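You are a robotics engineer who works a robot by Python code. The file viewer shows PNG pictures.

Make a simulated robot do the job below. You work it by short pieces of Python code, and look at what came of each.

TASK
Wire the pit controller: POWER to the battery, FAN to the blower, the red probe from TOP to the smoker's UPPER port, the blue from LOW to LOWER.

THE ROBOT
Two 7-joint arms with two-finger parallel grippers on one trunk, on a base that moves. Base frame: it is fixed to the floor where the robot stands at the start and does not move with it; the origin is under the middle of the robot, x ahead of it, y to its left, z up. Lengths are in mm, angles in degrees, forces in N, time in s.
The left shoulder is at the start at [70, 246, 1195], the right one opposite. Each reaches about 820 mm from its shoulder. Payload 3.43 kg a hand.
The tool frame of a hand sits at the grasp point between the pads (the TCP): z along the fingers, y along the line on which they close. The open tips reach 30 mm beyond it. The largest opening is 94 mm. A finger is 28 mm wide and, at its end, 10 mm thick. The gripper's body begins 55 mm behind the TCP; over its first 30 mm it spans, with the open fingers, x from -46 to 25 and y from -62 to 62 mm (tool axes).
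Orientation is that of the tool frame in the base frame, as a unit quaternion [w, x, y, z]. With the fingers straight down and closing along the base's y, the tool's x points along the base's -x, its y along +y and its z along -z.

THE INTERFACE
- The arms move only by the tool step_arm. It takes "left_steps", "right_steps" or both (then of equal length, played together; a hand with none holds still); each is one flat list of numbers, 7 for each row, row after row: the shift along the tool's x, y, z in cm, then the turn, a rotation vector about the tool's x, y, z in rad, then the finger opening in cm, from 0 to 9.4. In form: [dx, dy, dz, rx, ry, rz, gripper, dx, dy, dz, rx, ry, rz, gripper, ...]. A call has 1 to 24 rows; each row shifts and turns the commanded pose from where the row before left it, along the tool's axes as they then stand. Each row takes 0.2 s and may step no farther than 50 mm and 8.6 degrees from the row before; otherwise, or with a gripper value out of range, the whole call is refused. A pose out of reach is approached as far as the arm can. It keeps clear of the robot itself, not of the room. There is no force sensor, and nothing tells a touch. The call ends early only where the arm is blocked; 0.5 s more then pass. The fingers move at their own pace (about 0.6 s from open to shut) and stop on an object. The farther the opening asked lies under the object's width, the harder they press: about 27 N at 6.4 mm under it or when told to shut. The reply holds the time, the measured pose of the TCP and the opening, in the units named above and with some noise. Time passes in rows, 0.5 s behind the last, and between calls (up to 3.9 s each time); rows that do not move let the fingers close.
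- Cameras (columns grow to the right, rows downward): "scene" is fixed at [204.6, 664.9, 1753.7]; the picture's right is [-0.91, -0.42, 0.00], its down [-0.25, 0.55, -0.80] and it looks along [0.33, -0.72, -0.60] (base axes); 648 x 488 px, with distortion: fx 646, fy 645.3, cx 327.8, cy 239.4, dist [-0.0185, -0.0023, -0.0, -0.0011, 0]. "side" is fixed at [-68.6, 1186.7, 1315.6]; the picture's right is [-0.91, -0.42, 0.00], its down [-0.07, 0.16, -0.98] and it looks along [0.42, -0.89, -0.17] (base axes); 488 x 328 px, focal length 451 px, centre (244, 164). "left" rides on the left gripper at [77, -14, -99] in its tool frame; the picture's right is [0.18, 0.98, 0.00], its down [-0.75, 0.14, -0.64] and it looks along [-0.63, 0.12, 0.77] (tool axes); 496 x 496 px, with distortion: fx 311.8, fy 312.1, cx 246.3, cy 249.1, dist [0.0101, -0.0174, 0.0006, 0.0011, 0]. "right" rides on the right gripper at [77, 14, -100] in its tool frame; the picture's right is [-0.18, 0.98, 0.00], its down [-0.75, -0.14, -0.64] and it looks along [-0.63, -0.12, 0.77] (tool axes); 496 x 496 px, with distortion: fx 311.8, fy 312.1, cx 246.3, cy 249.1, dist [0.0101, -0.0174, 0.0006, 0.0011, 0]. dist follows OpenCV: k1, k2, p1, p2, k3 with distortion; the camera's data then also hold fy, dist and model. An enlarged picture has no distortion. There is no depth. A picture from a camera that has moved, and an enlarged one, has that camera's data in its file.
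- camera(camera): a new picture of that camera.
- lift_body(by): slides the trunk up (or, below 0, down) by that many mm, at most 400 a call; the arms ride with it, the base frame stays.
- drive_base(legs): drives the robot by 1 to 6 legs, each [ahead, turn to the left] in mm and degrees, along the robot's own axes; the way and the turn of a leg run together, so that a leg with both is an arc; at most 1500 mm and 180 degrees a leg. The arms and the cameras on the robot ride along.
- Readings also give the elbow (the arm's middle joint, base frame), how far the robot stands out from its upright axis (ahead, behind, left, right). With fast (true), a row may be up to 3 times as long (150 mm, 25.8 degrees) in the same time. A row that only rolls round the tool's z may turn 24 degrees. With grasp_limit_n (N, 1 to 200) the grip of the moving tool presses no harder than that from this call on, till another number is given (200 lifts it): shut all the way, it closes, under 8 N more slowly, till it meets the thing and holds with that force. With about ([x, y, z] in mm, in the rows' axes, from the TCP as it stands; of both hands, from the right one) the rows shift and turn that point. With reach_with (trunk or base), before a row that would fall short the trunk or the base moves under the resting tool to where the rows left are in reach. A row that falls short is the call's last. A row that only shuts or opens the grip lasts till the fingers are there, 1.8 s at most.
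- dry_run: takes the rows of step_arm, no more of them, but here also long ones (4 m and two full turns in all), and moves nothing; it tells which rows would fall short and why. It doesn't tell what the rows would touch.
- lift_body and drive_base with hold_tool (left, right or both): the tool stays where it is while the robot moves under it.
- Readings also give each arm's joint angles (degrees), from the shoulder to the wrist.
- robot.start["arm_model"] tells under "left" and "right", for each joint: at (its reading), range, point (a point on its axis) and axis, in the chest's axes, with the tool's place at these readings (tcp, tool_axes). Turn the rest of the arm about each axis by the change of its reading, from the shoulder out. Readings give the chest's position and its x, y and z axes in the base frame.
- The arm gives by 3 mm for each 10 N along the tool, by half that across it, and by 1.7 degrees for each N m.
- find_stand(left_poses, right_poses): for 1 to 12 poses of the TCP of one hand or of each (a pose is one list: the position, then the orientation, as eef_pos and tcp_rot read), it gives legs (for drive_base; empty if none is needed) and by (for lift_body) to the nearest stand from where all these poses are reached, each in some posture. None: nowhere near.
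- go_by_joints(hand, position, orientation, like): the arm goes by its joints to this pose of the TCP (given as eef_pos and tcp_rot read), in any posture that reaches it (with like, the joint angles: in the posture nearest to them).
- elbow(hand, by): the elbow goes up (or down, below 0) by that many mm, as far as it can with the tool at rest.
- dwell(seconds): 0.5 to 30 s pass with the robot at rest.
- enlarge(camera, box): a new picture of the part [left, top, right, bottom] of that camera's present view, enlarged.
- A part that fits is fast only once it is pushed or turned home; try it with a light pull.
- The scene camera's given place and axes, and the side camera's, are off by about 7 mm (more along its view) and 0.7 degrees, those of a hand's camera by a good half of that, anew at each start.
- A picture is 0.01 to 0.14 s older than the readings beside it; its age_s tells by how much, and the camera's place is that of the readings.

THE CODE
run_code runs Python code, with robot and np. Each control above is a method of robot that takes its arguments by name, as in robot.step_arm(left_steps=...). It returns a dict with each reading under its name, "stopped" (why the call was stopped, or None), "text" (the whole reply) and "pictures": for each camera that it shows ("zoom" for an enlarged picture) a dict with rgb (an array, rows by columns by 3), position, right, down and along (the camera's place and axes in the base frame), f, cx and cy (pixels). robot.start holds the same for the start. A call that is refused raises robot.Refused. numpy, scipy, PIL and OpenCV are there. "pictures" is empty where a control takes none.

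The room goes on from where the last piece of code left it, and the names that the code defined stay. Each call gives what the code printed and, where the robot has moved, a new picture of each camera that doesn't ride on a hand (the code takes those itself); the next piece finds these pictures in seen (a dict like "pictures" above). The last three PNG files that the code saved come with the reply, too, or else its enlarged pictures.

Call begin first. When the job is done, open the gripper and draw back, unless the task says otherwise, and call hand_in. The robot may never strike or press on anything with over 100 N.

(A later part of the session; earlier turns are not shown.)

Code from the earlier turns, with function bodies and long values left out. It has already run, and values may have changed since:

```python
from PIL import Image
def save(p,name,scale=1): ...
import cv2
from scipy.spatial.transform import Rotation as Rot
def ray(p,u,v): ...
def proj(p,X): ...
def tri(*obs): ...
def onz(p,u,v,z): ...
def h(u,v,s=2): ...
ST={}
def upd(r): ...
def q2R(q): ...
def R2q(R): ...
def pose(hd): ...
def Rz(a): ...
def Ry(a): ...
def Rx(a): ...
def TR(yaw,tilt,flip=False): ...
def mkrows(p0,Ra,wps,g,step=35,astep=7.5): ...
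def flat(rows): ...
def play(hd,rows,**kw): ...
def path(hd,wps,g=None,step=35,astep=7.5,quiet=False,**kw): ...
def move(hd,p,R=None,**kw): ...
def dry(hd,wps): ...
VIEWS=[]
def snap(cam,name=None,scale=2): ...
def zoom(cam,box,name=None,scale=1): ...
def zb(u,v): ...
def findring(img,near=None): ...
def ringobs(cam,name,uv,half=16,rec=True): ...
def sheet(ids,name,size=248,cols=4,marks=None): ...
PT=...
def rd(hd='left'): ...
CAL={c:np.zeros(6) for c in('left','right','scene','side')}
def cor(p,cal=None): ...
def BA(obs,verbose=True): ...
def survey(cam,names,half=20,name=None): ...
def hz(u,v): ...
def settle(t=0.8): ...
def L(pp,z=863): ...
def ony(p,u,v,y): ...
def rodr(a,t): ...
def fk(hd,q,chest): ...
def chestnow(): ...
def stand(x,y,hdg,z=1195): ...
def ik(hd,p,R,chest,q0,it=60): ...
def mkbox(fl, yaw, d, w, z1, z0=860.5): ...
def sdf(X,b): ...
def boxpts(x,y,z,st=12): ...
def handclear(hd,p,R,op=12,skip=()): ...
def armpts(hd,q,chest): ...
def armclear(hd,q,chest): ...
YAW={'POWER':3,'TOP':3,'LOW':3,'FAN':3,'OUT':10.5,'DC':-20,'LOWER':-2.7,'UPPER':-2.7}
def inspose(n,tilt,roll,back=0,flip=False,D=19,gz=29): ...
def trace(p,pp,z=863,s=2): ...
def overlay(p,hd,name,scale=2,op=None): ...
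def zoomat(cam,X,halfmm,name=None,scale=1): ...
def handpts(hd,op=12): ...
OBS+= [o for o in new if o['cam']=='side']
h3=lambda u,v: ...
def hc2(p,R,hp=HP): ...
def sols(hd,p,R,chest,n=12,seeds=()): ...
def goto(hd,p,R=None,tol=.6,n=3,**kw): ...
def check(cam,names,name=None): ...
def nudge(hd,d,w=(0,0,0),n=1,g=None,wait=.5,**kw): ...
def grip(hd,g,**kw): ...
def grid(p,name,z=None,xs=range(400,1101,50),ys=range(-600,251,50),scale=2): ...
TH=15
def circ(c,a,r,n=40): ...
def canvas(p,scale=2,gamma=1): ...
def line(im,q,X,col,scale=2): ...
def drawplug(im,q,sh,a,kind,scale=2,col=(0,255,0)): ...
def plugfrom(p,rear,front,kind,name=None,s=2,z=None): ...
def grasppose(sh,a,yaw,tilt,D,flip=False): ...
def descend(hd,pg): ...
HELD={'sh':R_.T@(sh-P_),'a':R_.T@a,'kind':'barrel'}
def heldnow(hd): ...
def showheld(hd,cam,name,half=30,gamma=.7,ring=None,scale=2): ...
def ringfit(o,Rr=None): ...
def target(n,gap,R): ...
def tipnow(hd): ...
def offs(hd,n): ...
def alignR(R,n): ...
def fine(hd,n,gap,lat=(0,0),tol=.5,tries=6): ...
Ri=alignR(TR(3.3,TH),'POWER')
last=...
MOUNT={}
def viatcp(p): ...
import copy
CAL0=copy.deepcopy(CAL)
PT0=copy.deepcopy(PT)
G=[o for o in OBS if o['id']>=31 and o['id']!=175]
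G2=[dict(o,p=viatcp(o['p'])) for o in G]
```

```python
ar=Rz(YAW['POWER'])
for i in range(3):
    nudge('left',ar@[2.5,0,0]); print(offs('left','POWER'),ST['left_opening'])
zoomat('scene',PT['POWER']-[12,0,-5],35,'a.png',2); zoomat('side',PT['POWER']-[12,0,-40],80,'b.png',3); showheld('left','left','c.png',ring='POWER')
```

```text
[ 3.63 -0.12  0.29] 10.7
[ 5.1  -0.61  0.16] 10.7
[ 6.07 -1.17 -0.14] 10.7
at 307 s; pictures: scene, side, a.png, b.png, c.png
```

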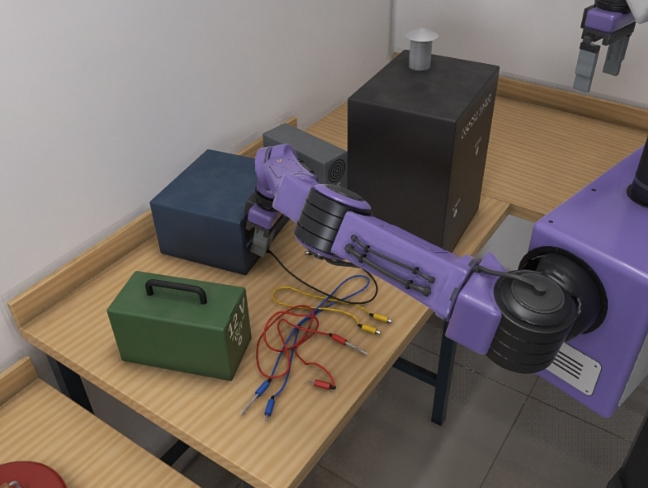

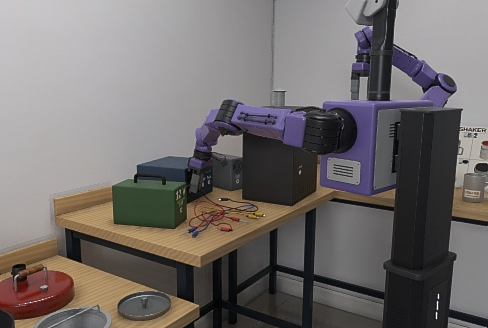

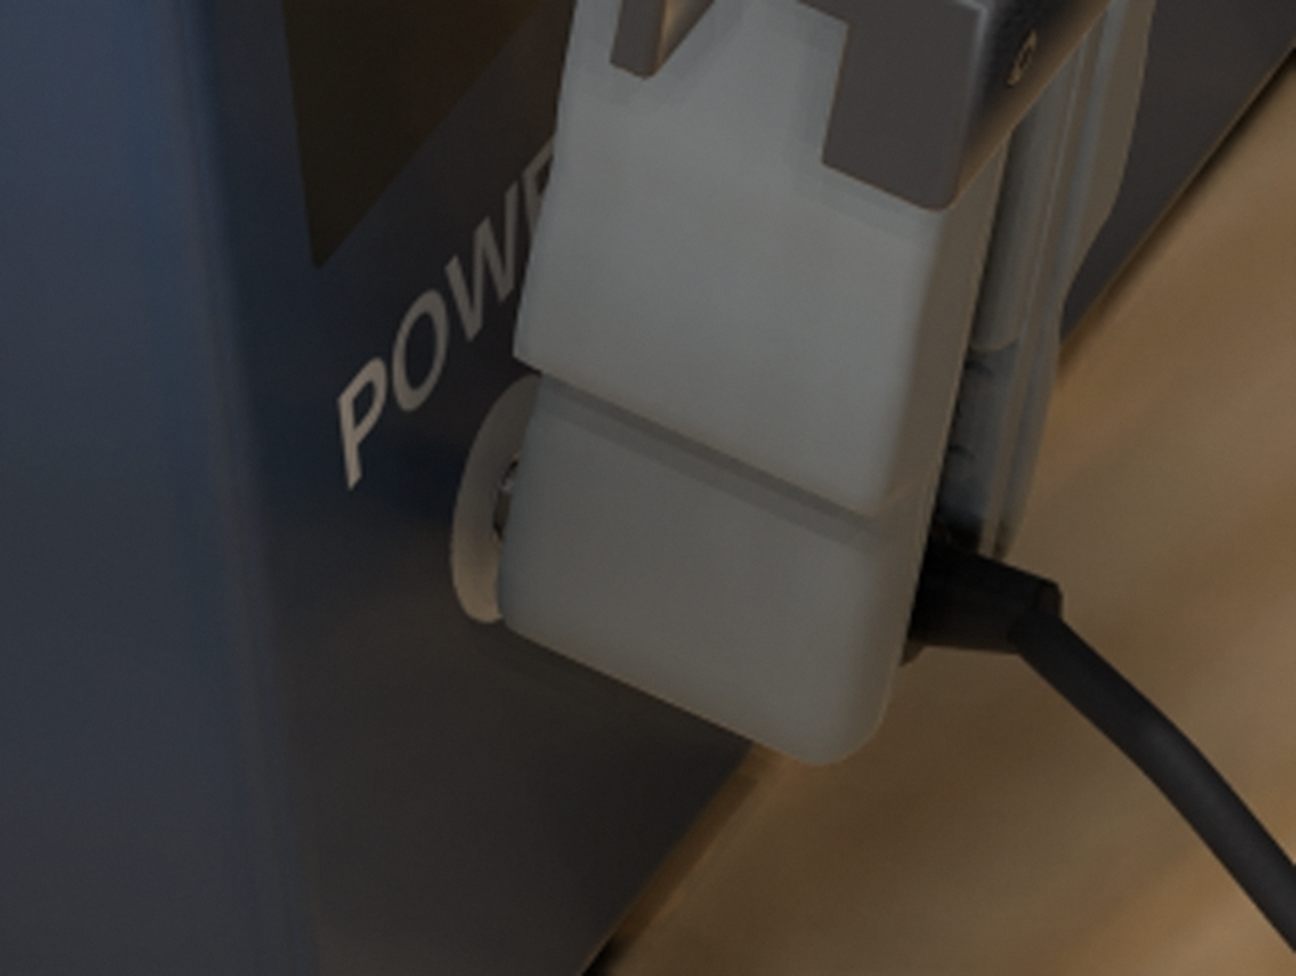

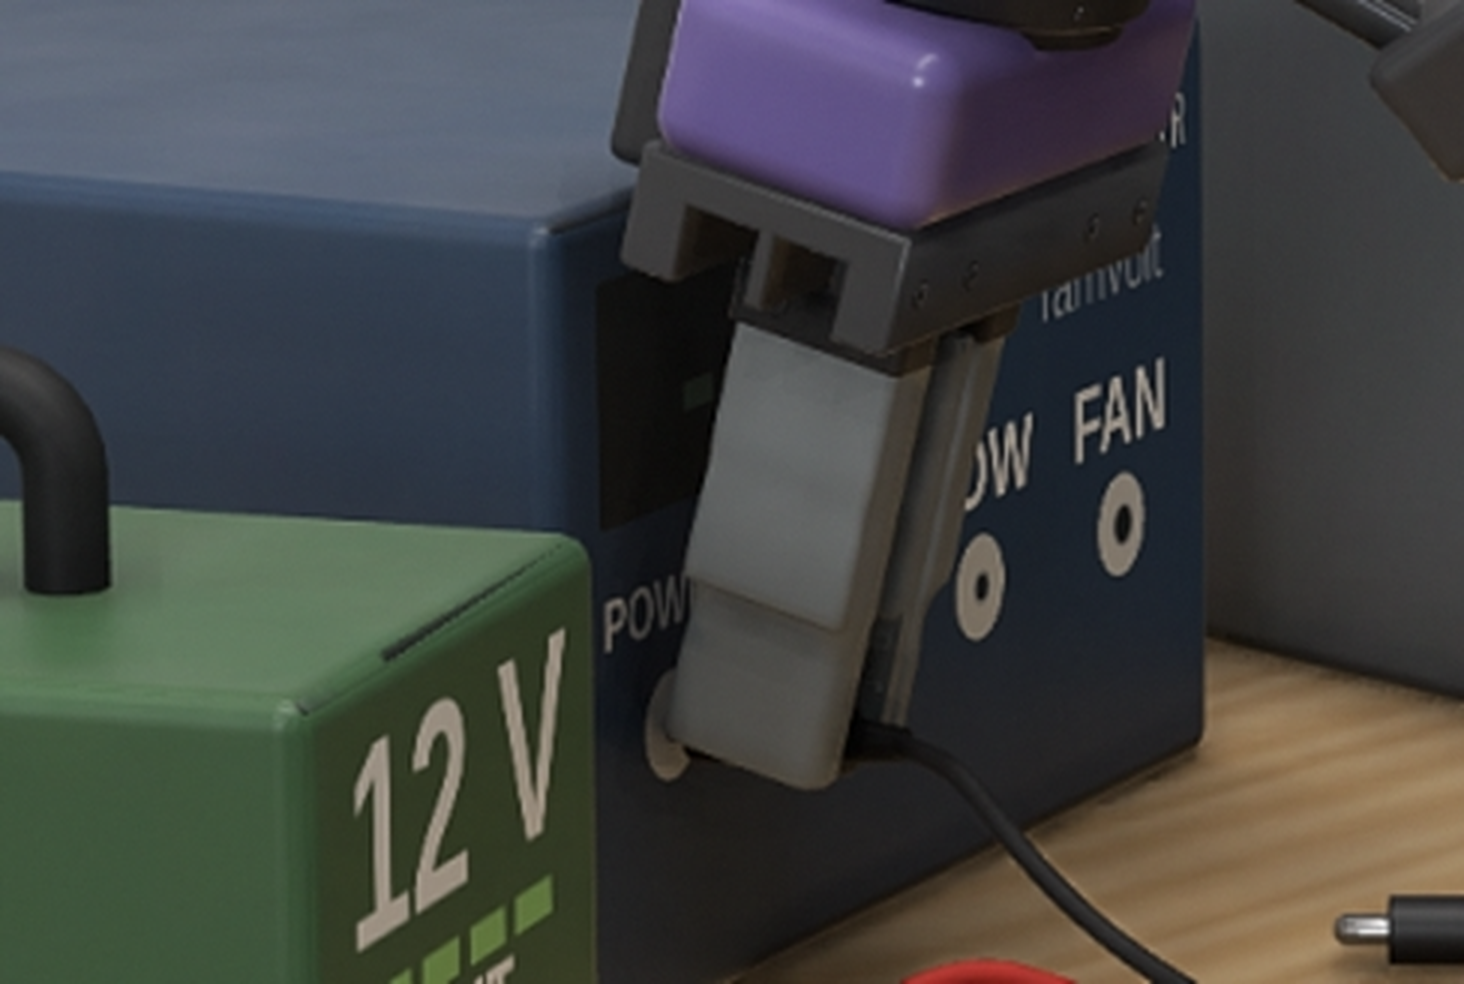

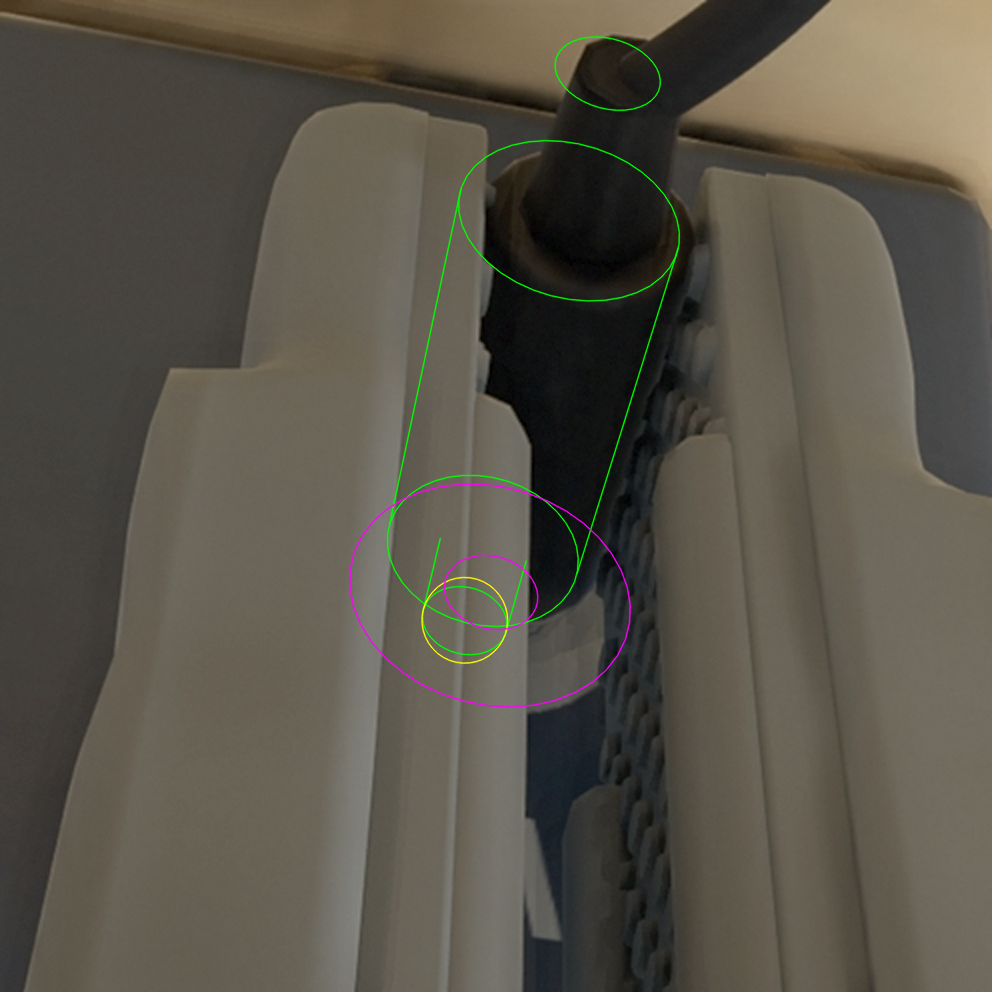

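```python
zs=[v for v in VIEWS if v['cam']=='scene'][-3:]
def along_axis(p,uv,n,s=2):
    o0,d=ray(cor(p),*h(*uv,s)); ar=Rz(YAW[n])[:,0]
    t=np.linalg.lstsq(np.c_[ar,-d],o0-PT[n],rcond=None)[0]; return round(t[0],2), np.round(PT[n]+ar*t[0]-o0-d*t[1],2)
print('tip',along_axis(zs[0],(478,460),'POWER'),'tail',along_axis(zs[0],(1084,594),'POWER'))
print('tail',along_axis(zs[1],(1082,578),'POWER'))
print('tail',along_axis(zs[2],(1040,617),'POWER'))
def fixedcheck(names,cams=('side','scene')):
    for n in names:
        for cam in cams:
            p=robot.camera(camera=cam)['pictures'][cam]; p['cam']=cam
            o=ringobs(cam,n,proj(cor(p),PT[n]),8 if cam=='side' else 12,rec=False)
            if o:
                o0,d=ray(cor(o['p']),*o['uv']); X=PT[n]; print(n,cam,'miss',o0+d*((X-o0)@d)-X)
fixedcheck(['LOW','FAN','OUT','DC'])
s_,a_=heldnow('left'); print(a_, ST['left_tcp_rot'], np.degrees(Rot.from_matrix(pose('left')[1]@Ri.T).as_rotvec()))
zoomat('side',PT['POWER']+[0,0,90],35,'b.png',3); zoomat('scene',PT['POWER']+[0,0,90],45,'a.png',2)
```

```text
tip (np.float64(-6.51), array([ 0.02, -0.34,  0.38])) tail (np.float64(-54.35), array([-0.02,  0.26, -0.29]))
tail (np.float64(-46.07), array([-0.01,  0.16, -0.18]))
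tail (np.float64(-42.11), array([-0.03,  0.52, -0.59]))
LOW side miss [ 0.03 -0.    0.07]
FAN side miss [0.06 0.01 0.1 ]
OUT side miss [-0.06 -0.07  0.09]
OUT scene miss [-0.01  0.01 -0.01]
DC side miss [-0.06 -0.02 -0.02]
[ 1.    0.06 -0.01] [0.122, -0.028, 0.992, 0.006] [ 0.25  0.7  -0.03]
at 307 s; pictures: b.png, a.png
```

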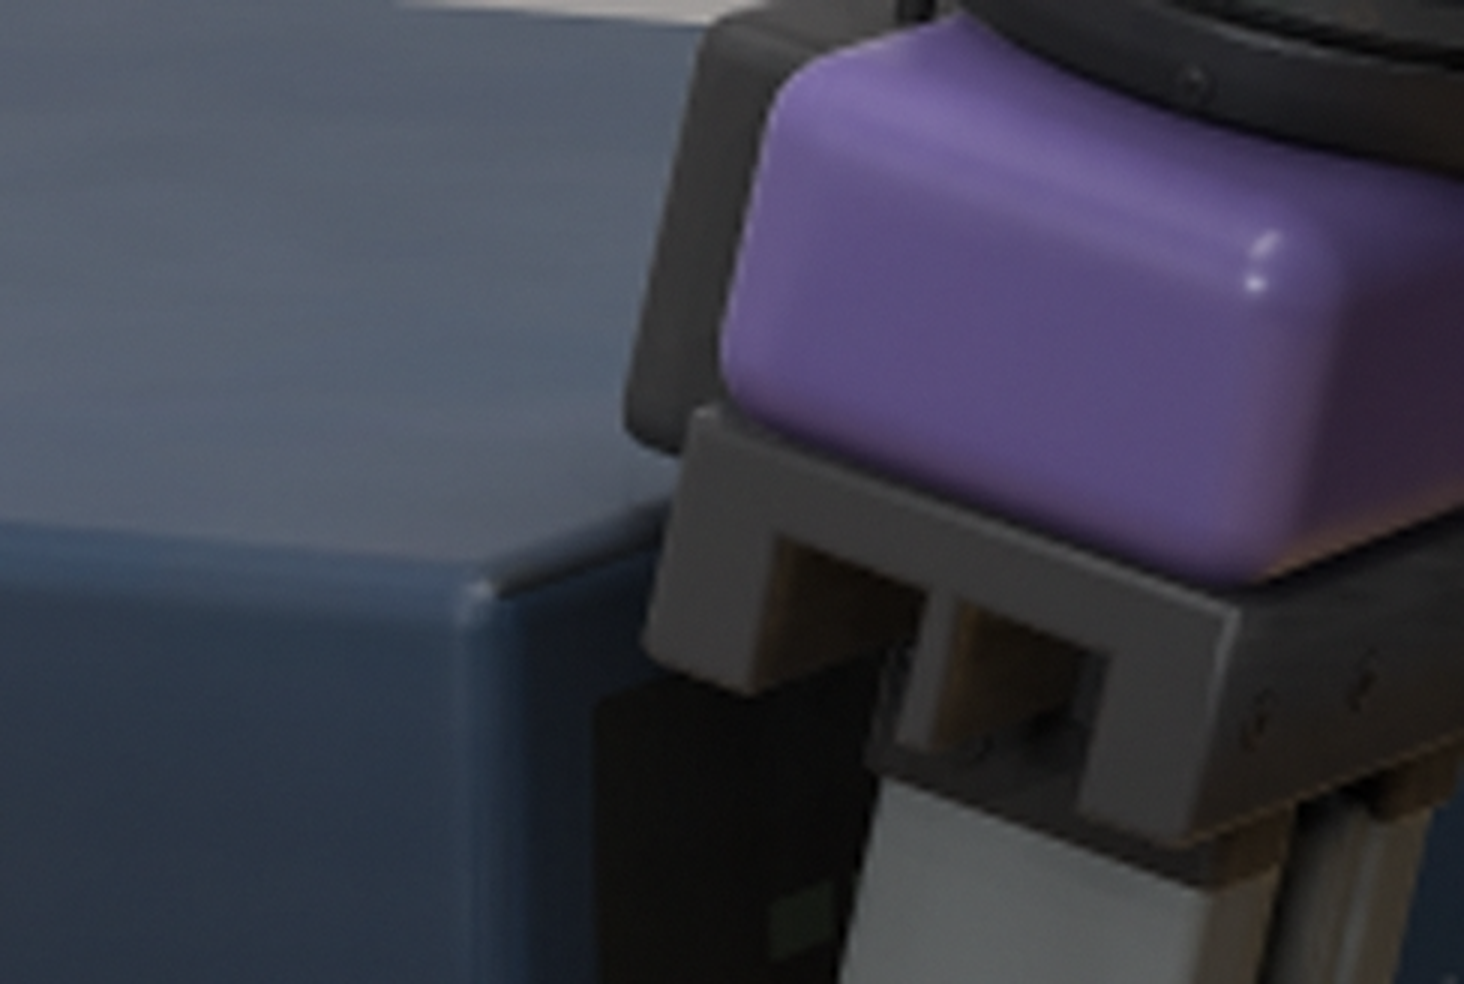

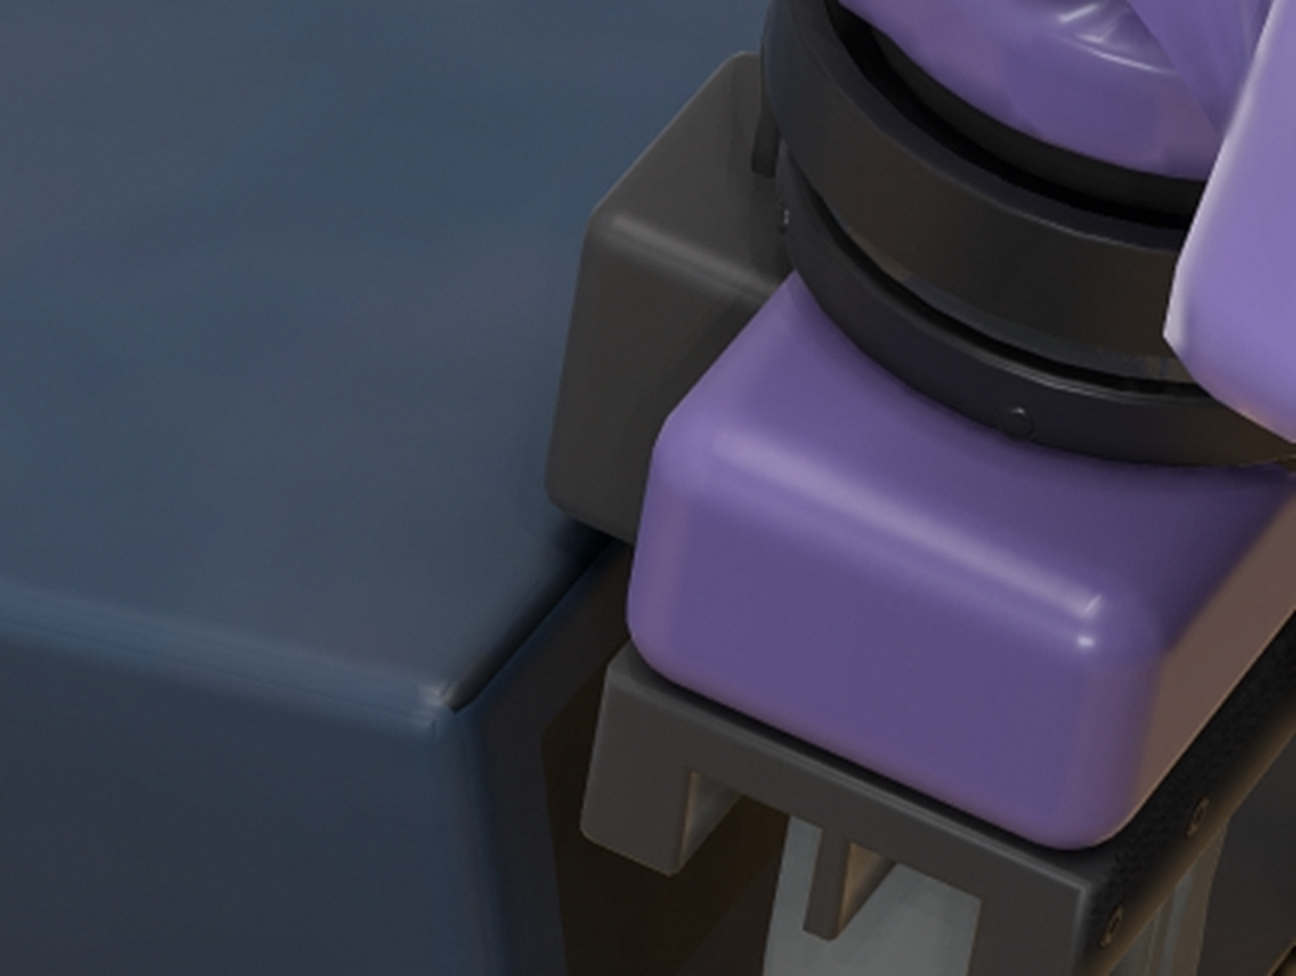

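```python
cmd=11.8
for i in range(3):
    nudge('left',ar@[2,0,0]); cmd+=2; e=offs('left','POWER'); print(cmd,e,np.degrees(Rot.from_matrix(pose('left')[1]@Ri.T).as_rotvec()),ST['left_opening'])
    if e[0]>9.5 or cmd-e[0]>9: break
za=zoomat('scene',PT['POWER']-[12,0,-5],35,'a.png',2); showheld('left','left','c.png',ring='POWER')
fixedcheck(['LOW','FAN'],['side'])
```

```text
13.8 [ 9.95 -1.59 -0.24] [ 0.25  0.7  -0.03] 10.7
LOW side miss [ 0.02 -0.    0.05]
FAN side miss [0.07 0.01 0.1 ]
at 310 s; pictures: scene, side, a.png, c.png
```

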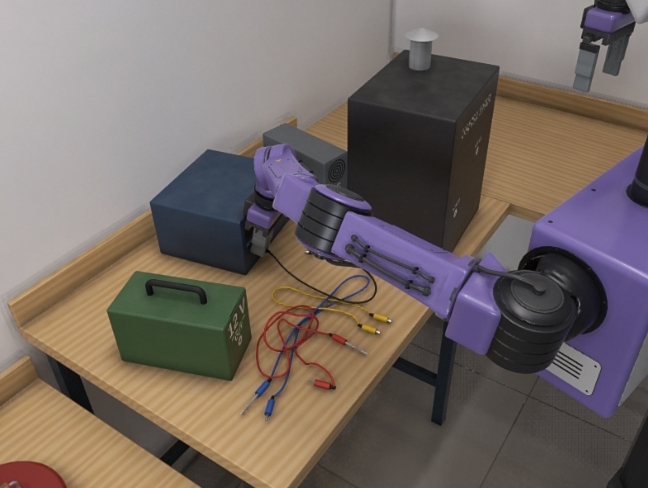

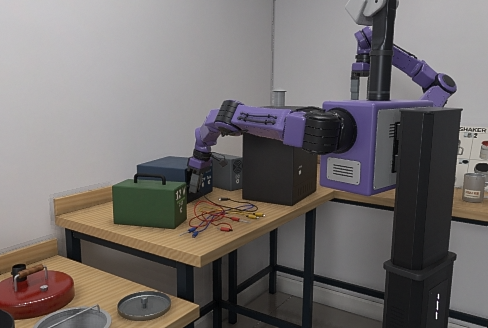

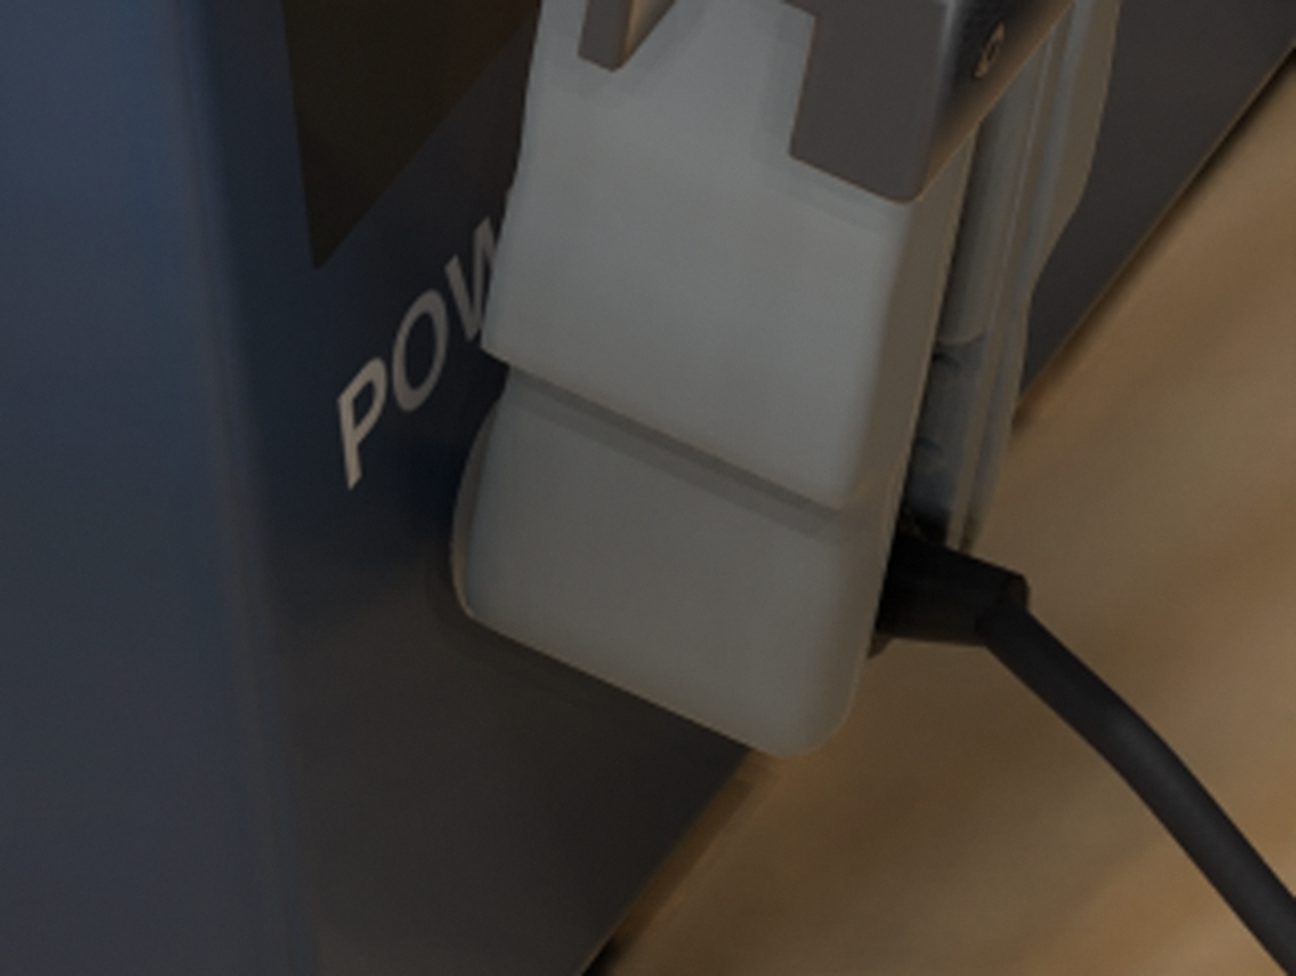

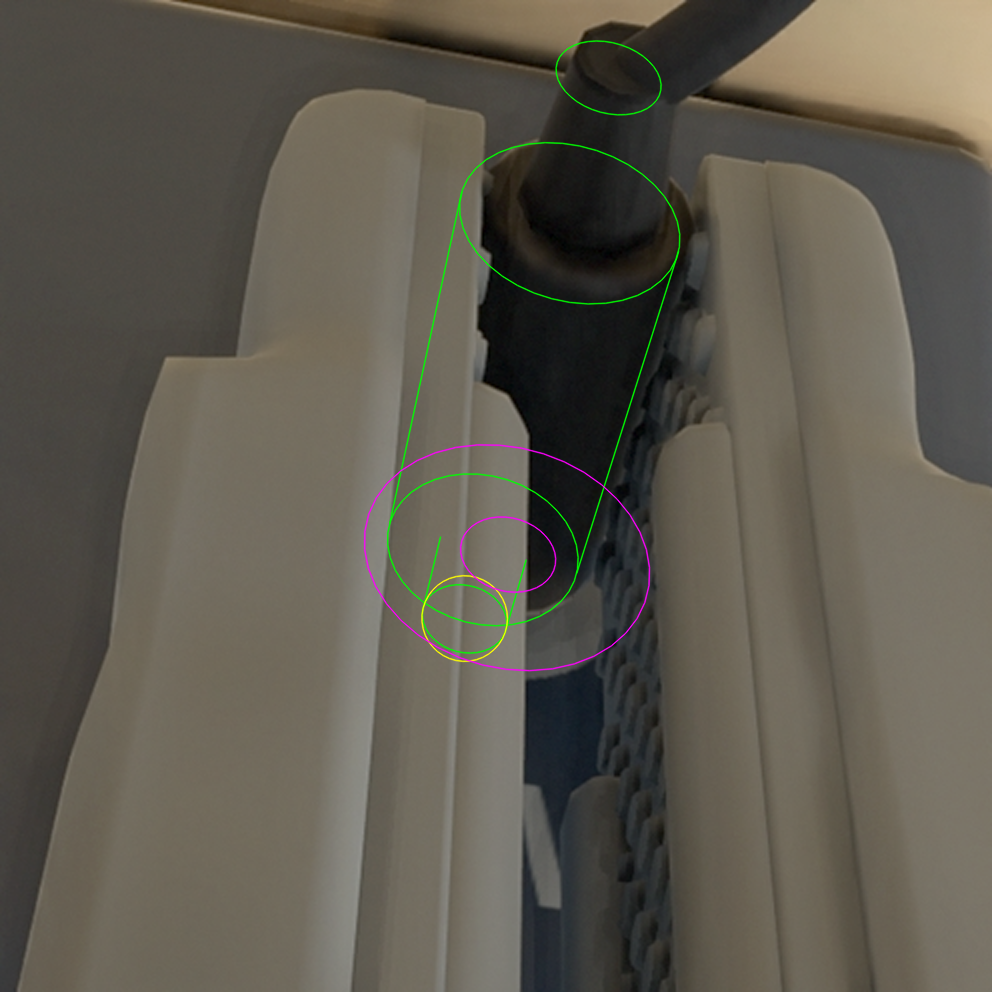

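```python
print(along_axis(za,(1007,609),'POWER'))
def shift(pa,pb,box):
    """pixel shift of a patch (box in pa's pixels) between two like pictures"""
    A_=cv2.cvtColor(np.asarray(pa['rgb']).astype(np.uint8),cv2.COLOR_RGB2GRAY); B_=cv2.cvtColor(np.asarray(pb['rgb']).astype(np.uint8),cv2.COLOR_RGB2GRAY)
    T=A_[box[1]:box[3],box[0]:box[2]]; m=cv2.matchTemplate(B_,T,cv2.TM_CCOEFF_NORMED); _,mx,_,l=cv2.minMaxLoc(m)
    return np.array(l)-box[:2],round(mx,2)
for i in range(2):
    nudge('left',ar@[2,0,0]); cmd+=2; e=offs('left','POWER'); print(cmd,e,np.degrees(Rot.from_matrix(pose('left')[1]@Ri.T).as_rotvec()),ST['left_opening'])
    zb_=zoomat('scene',PT['POWER']-[12,0,-5],35,'a.png',2); sft,mx=shift(za,zb_,[450,265,525,335]); print(sft,mx,along_axis(zb_,np.array([1007,609])+2*sft,'POWER'))
    if cmd-e[0]>6.5: break
fixedcheck(['LOW','FAN'],['side'])
```

```text
(np.float64(-39.5), array([-0.03,  0.52, -0.59]))
15.8 [10.57 -0.48  0.23] [ 0.14  0.58 -0.04] 10.7
[-11  -2] 1.0 (np.float64(-37.78), array([-0.03,  0.46, -0.52]))
17.8 [10.72 -0.43  0.26] [ 0.25  0.7  -0.03] 10.7
[-13  -3] 1.0 (np.float64(-37.45), array([-0.03,  0.51, -0.57]))
LOW side miss [0.03 0.   0.06]
FAN side miss [0.07 0.01 0.1 ]
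at 312 s; pictures: scene, side, a.png
```

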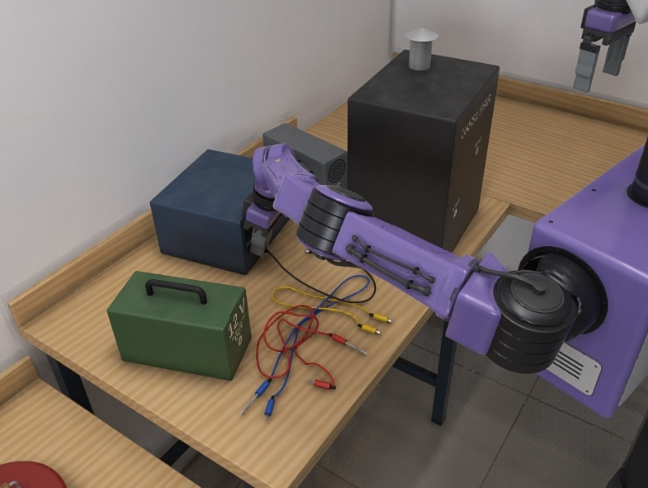

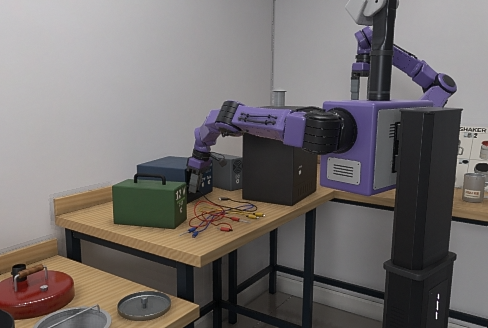

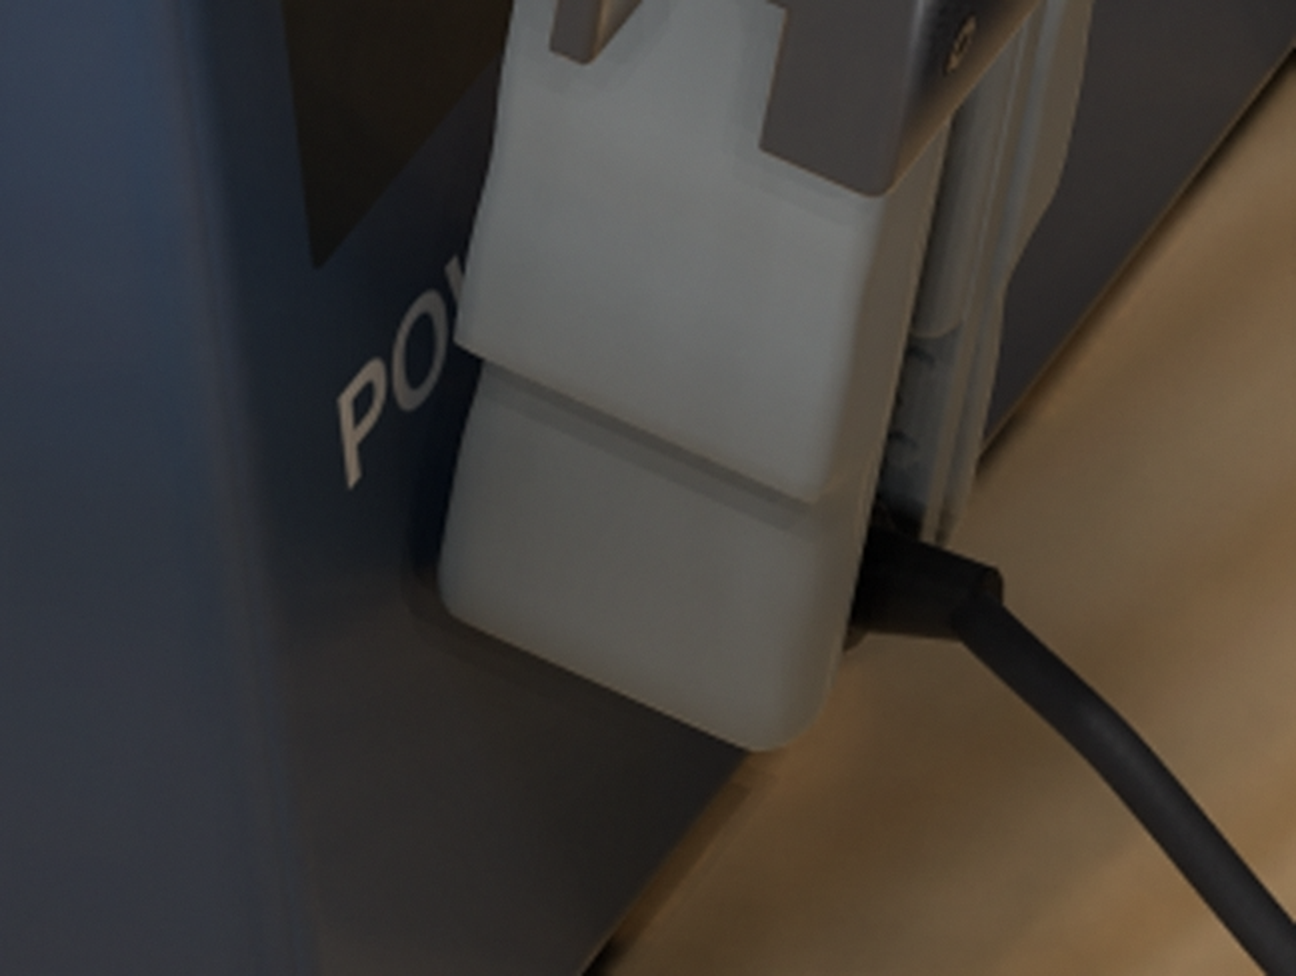

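```python
nudge('left',ar@[-6,0,0],n=2); print(offs('left','POWER'))
grip('left',2.8)
nudge('left',ar@[-12,0,30],n=4); nudge('left',ar@[-30,0,20],n=3)
def showplugged(n,cam,kind,name,half=35,scale=2):
    a_=Rz(YAW[n])[:,0]; z=zoomat(cam,PT[n]-15*a_,half); im=canvas(z,scale,.7); q=cor(z)
    line(im,q,circ(PT[n],a_,9),(255,0,255),scale); line(im,q,circ(PT[n]-38*a_,a_,2.7),(0,255,0),scale); line(im,q,circ(PT[n]-28*a_,a_,6),(0,255,0),scale)
    Image.fromarray(im).save(name); return z
zP=showplugged('POWER','scene','barrel','a.png'); snap('left','b.png'); showplugged('POWER','side','barrel','c.png',60,3)
```

```text
[10.77 -0.43  0.29]
opening 27.4 [ 789.4 -235.   936.5]
at 318 s; pictures: scene, side, a.png, b.png, c.png
```

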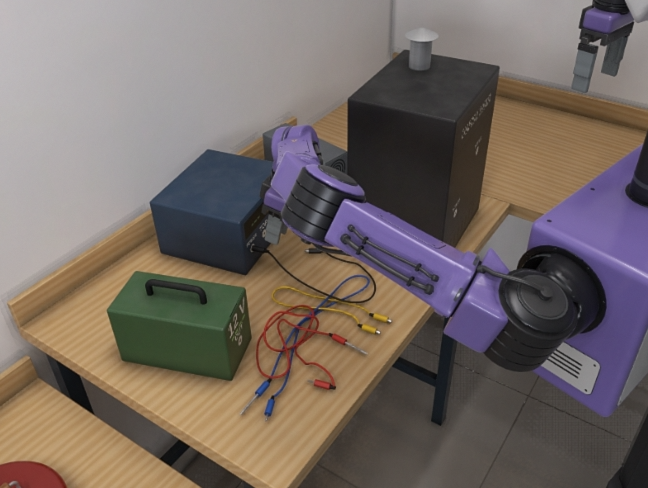

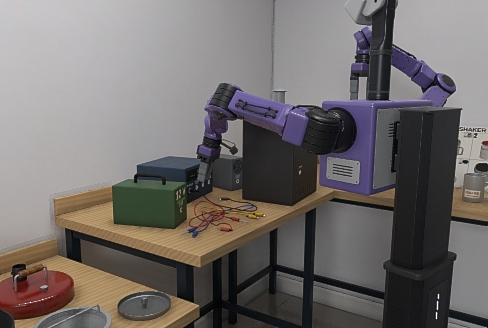

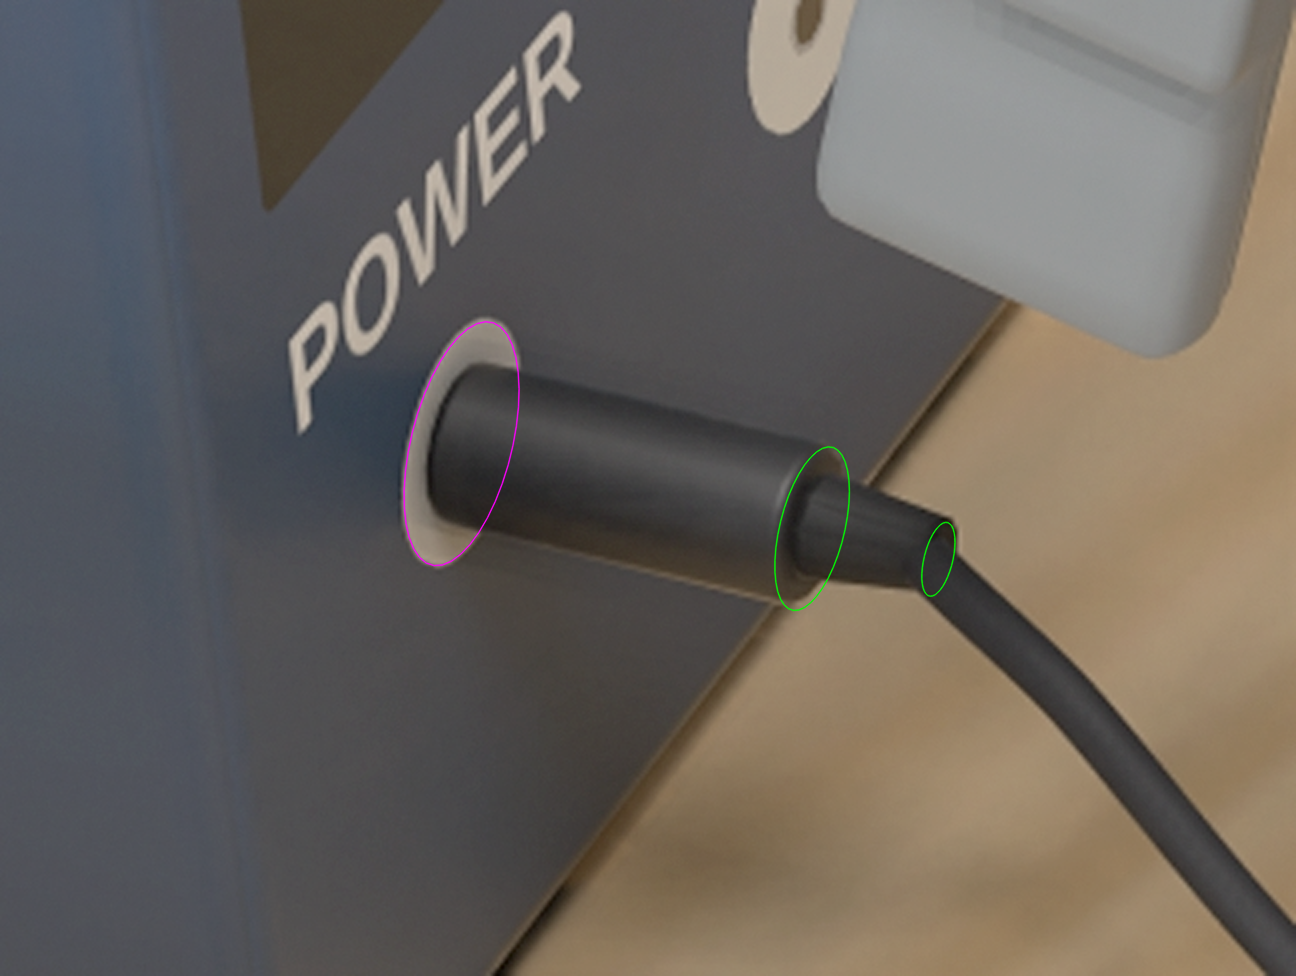

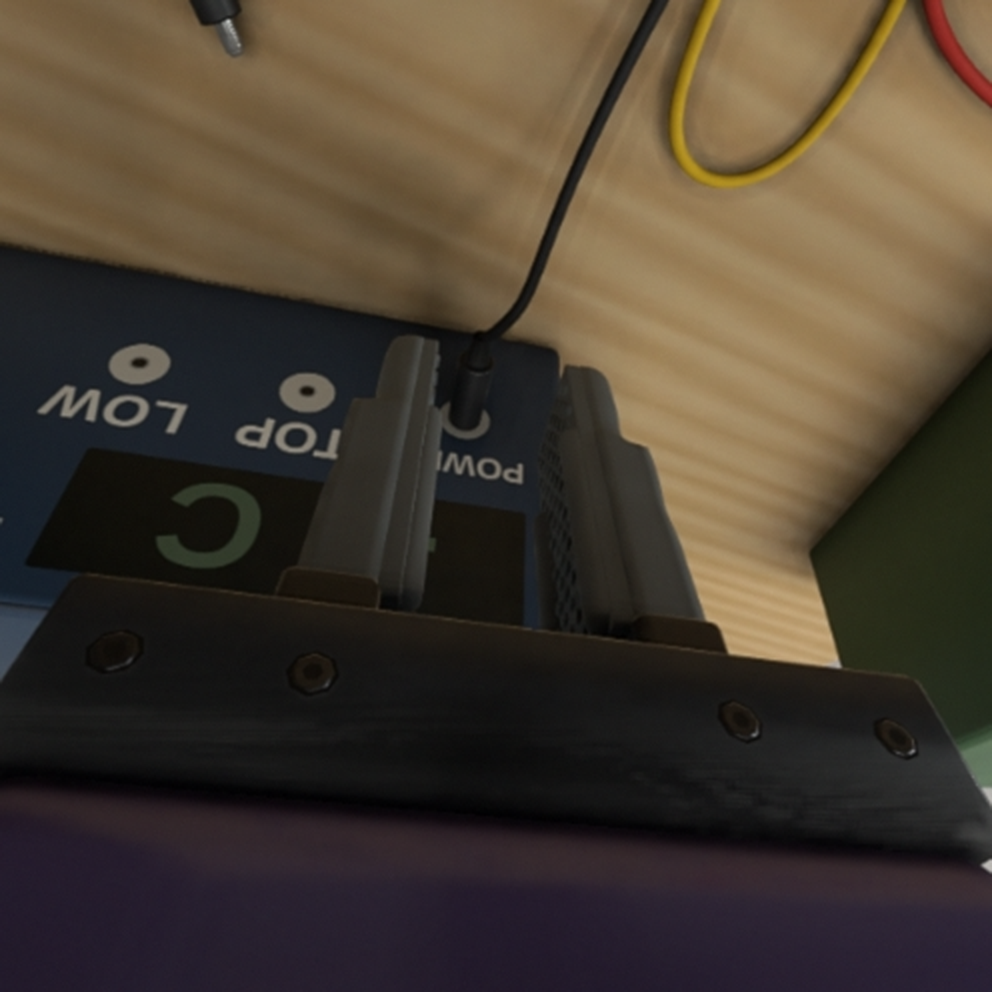

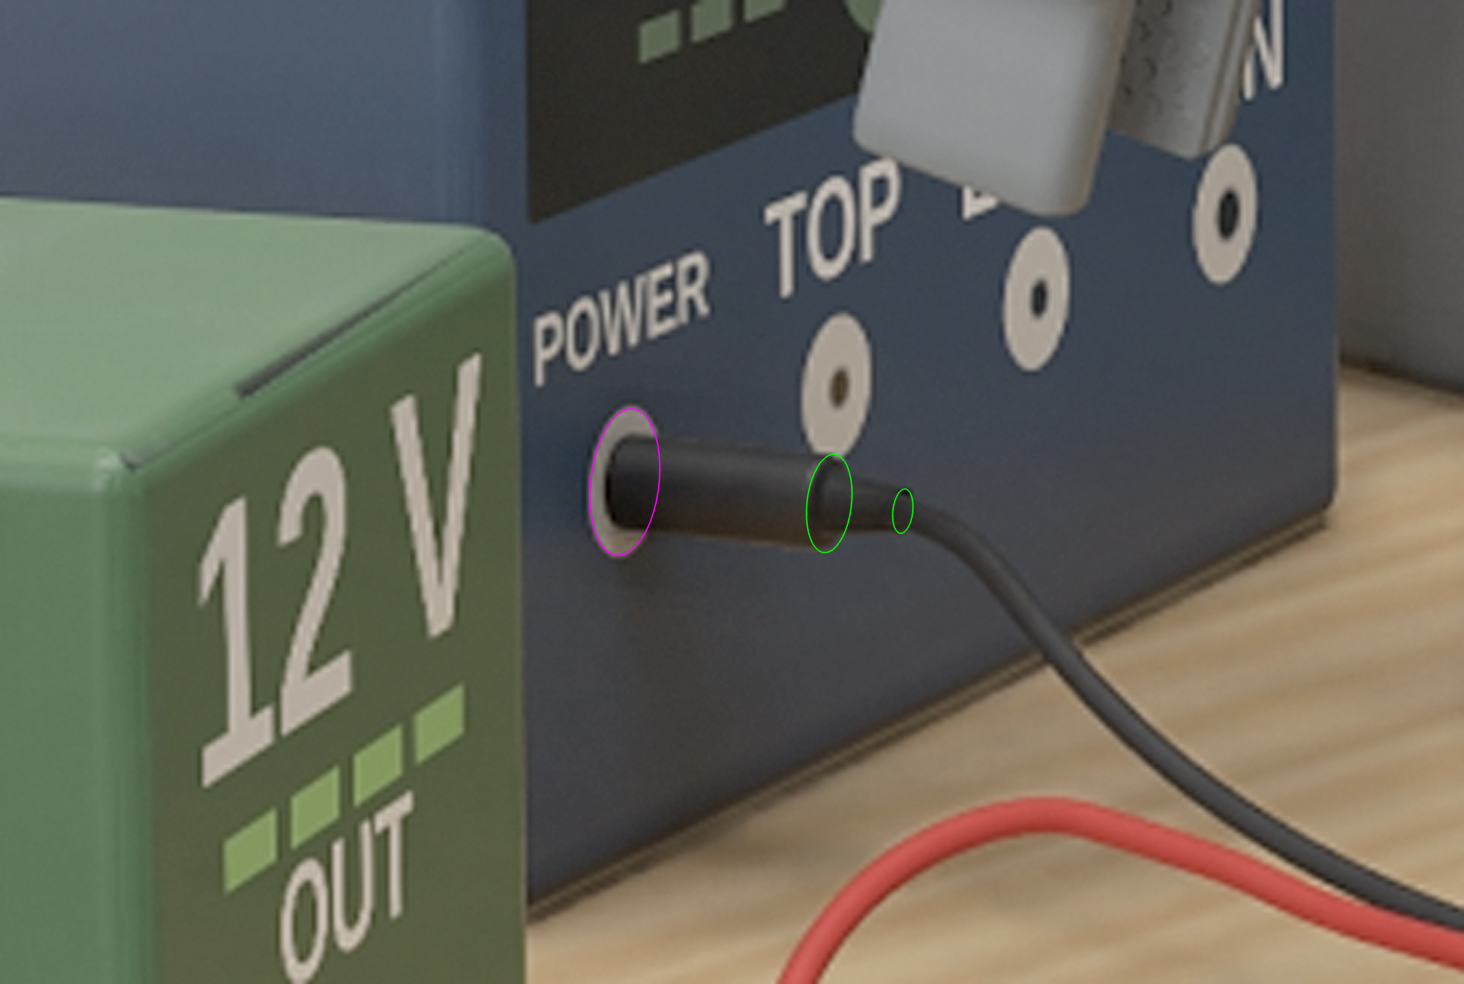

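```python
pin=target('POWER',-10,Ri)-ar[:,0]*2
path('left',[(pin+[-5,0,25],Ri),(pin,Ri)],step=8); settle()
grip('left',0,grasp_limit_n=2); settle(1); print(ST['left_opening'])
for i in range(3):
    nudge('left',ar@[-3,0,0]); print(offs('left','POWER'),ST['left_opening'])
grip('left',2.8,grasp_limit_n=200)
nudge('left',ar@[-5,0,30],n=4); nudge('left',ar@[-30,0,20],n=3)
zP2=showplugged('POWER','scene','barrel','a.png'); print(shift(zP,zP2,[380,220,490,310]))
goto('left',[665,-292,965],TR(20,TH),g=3.0,n=0,step=20); settle(.5)
snap('left','b.png')
```

```text
left at [ 788.  -236.9  938.1] err [ 0.45 -0.97  1.16] rot err [ 0.16 -0.   -0.04] open 27.4
opening 10.9 [ 788.5 -237.1  937.8]
10.9
[ 8.11 -0.67 -1.14] 10.9
[ 5.14 -0.86  0.43] 11.2
[-1.31 -0.65  0.32] 11.2
opening 28.1 [ 779.  -235.3  937.7]
(array([ -18, -149]), 0.61)
left at [ 667.6 -293.1  964.3] err [ 2.6 -1.1 -0.7] rot [-0.64  0.42  0.14] open 30.2 q [111.  10.  51.  75. -51. -77. 121.]
at 336 s; pictures: scene, side, a.png, b.png
```

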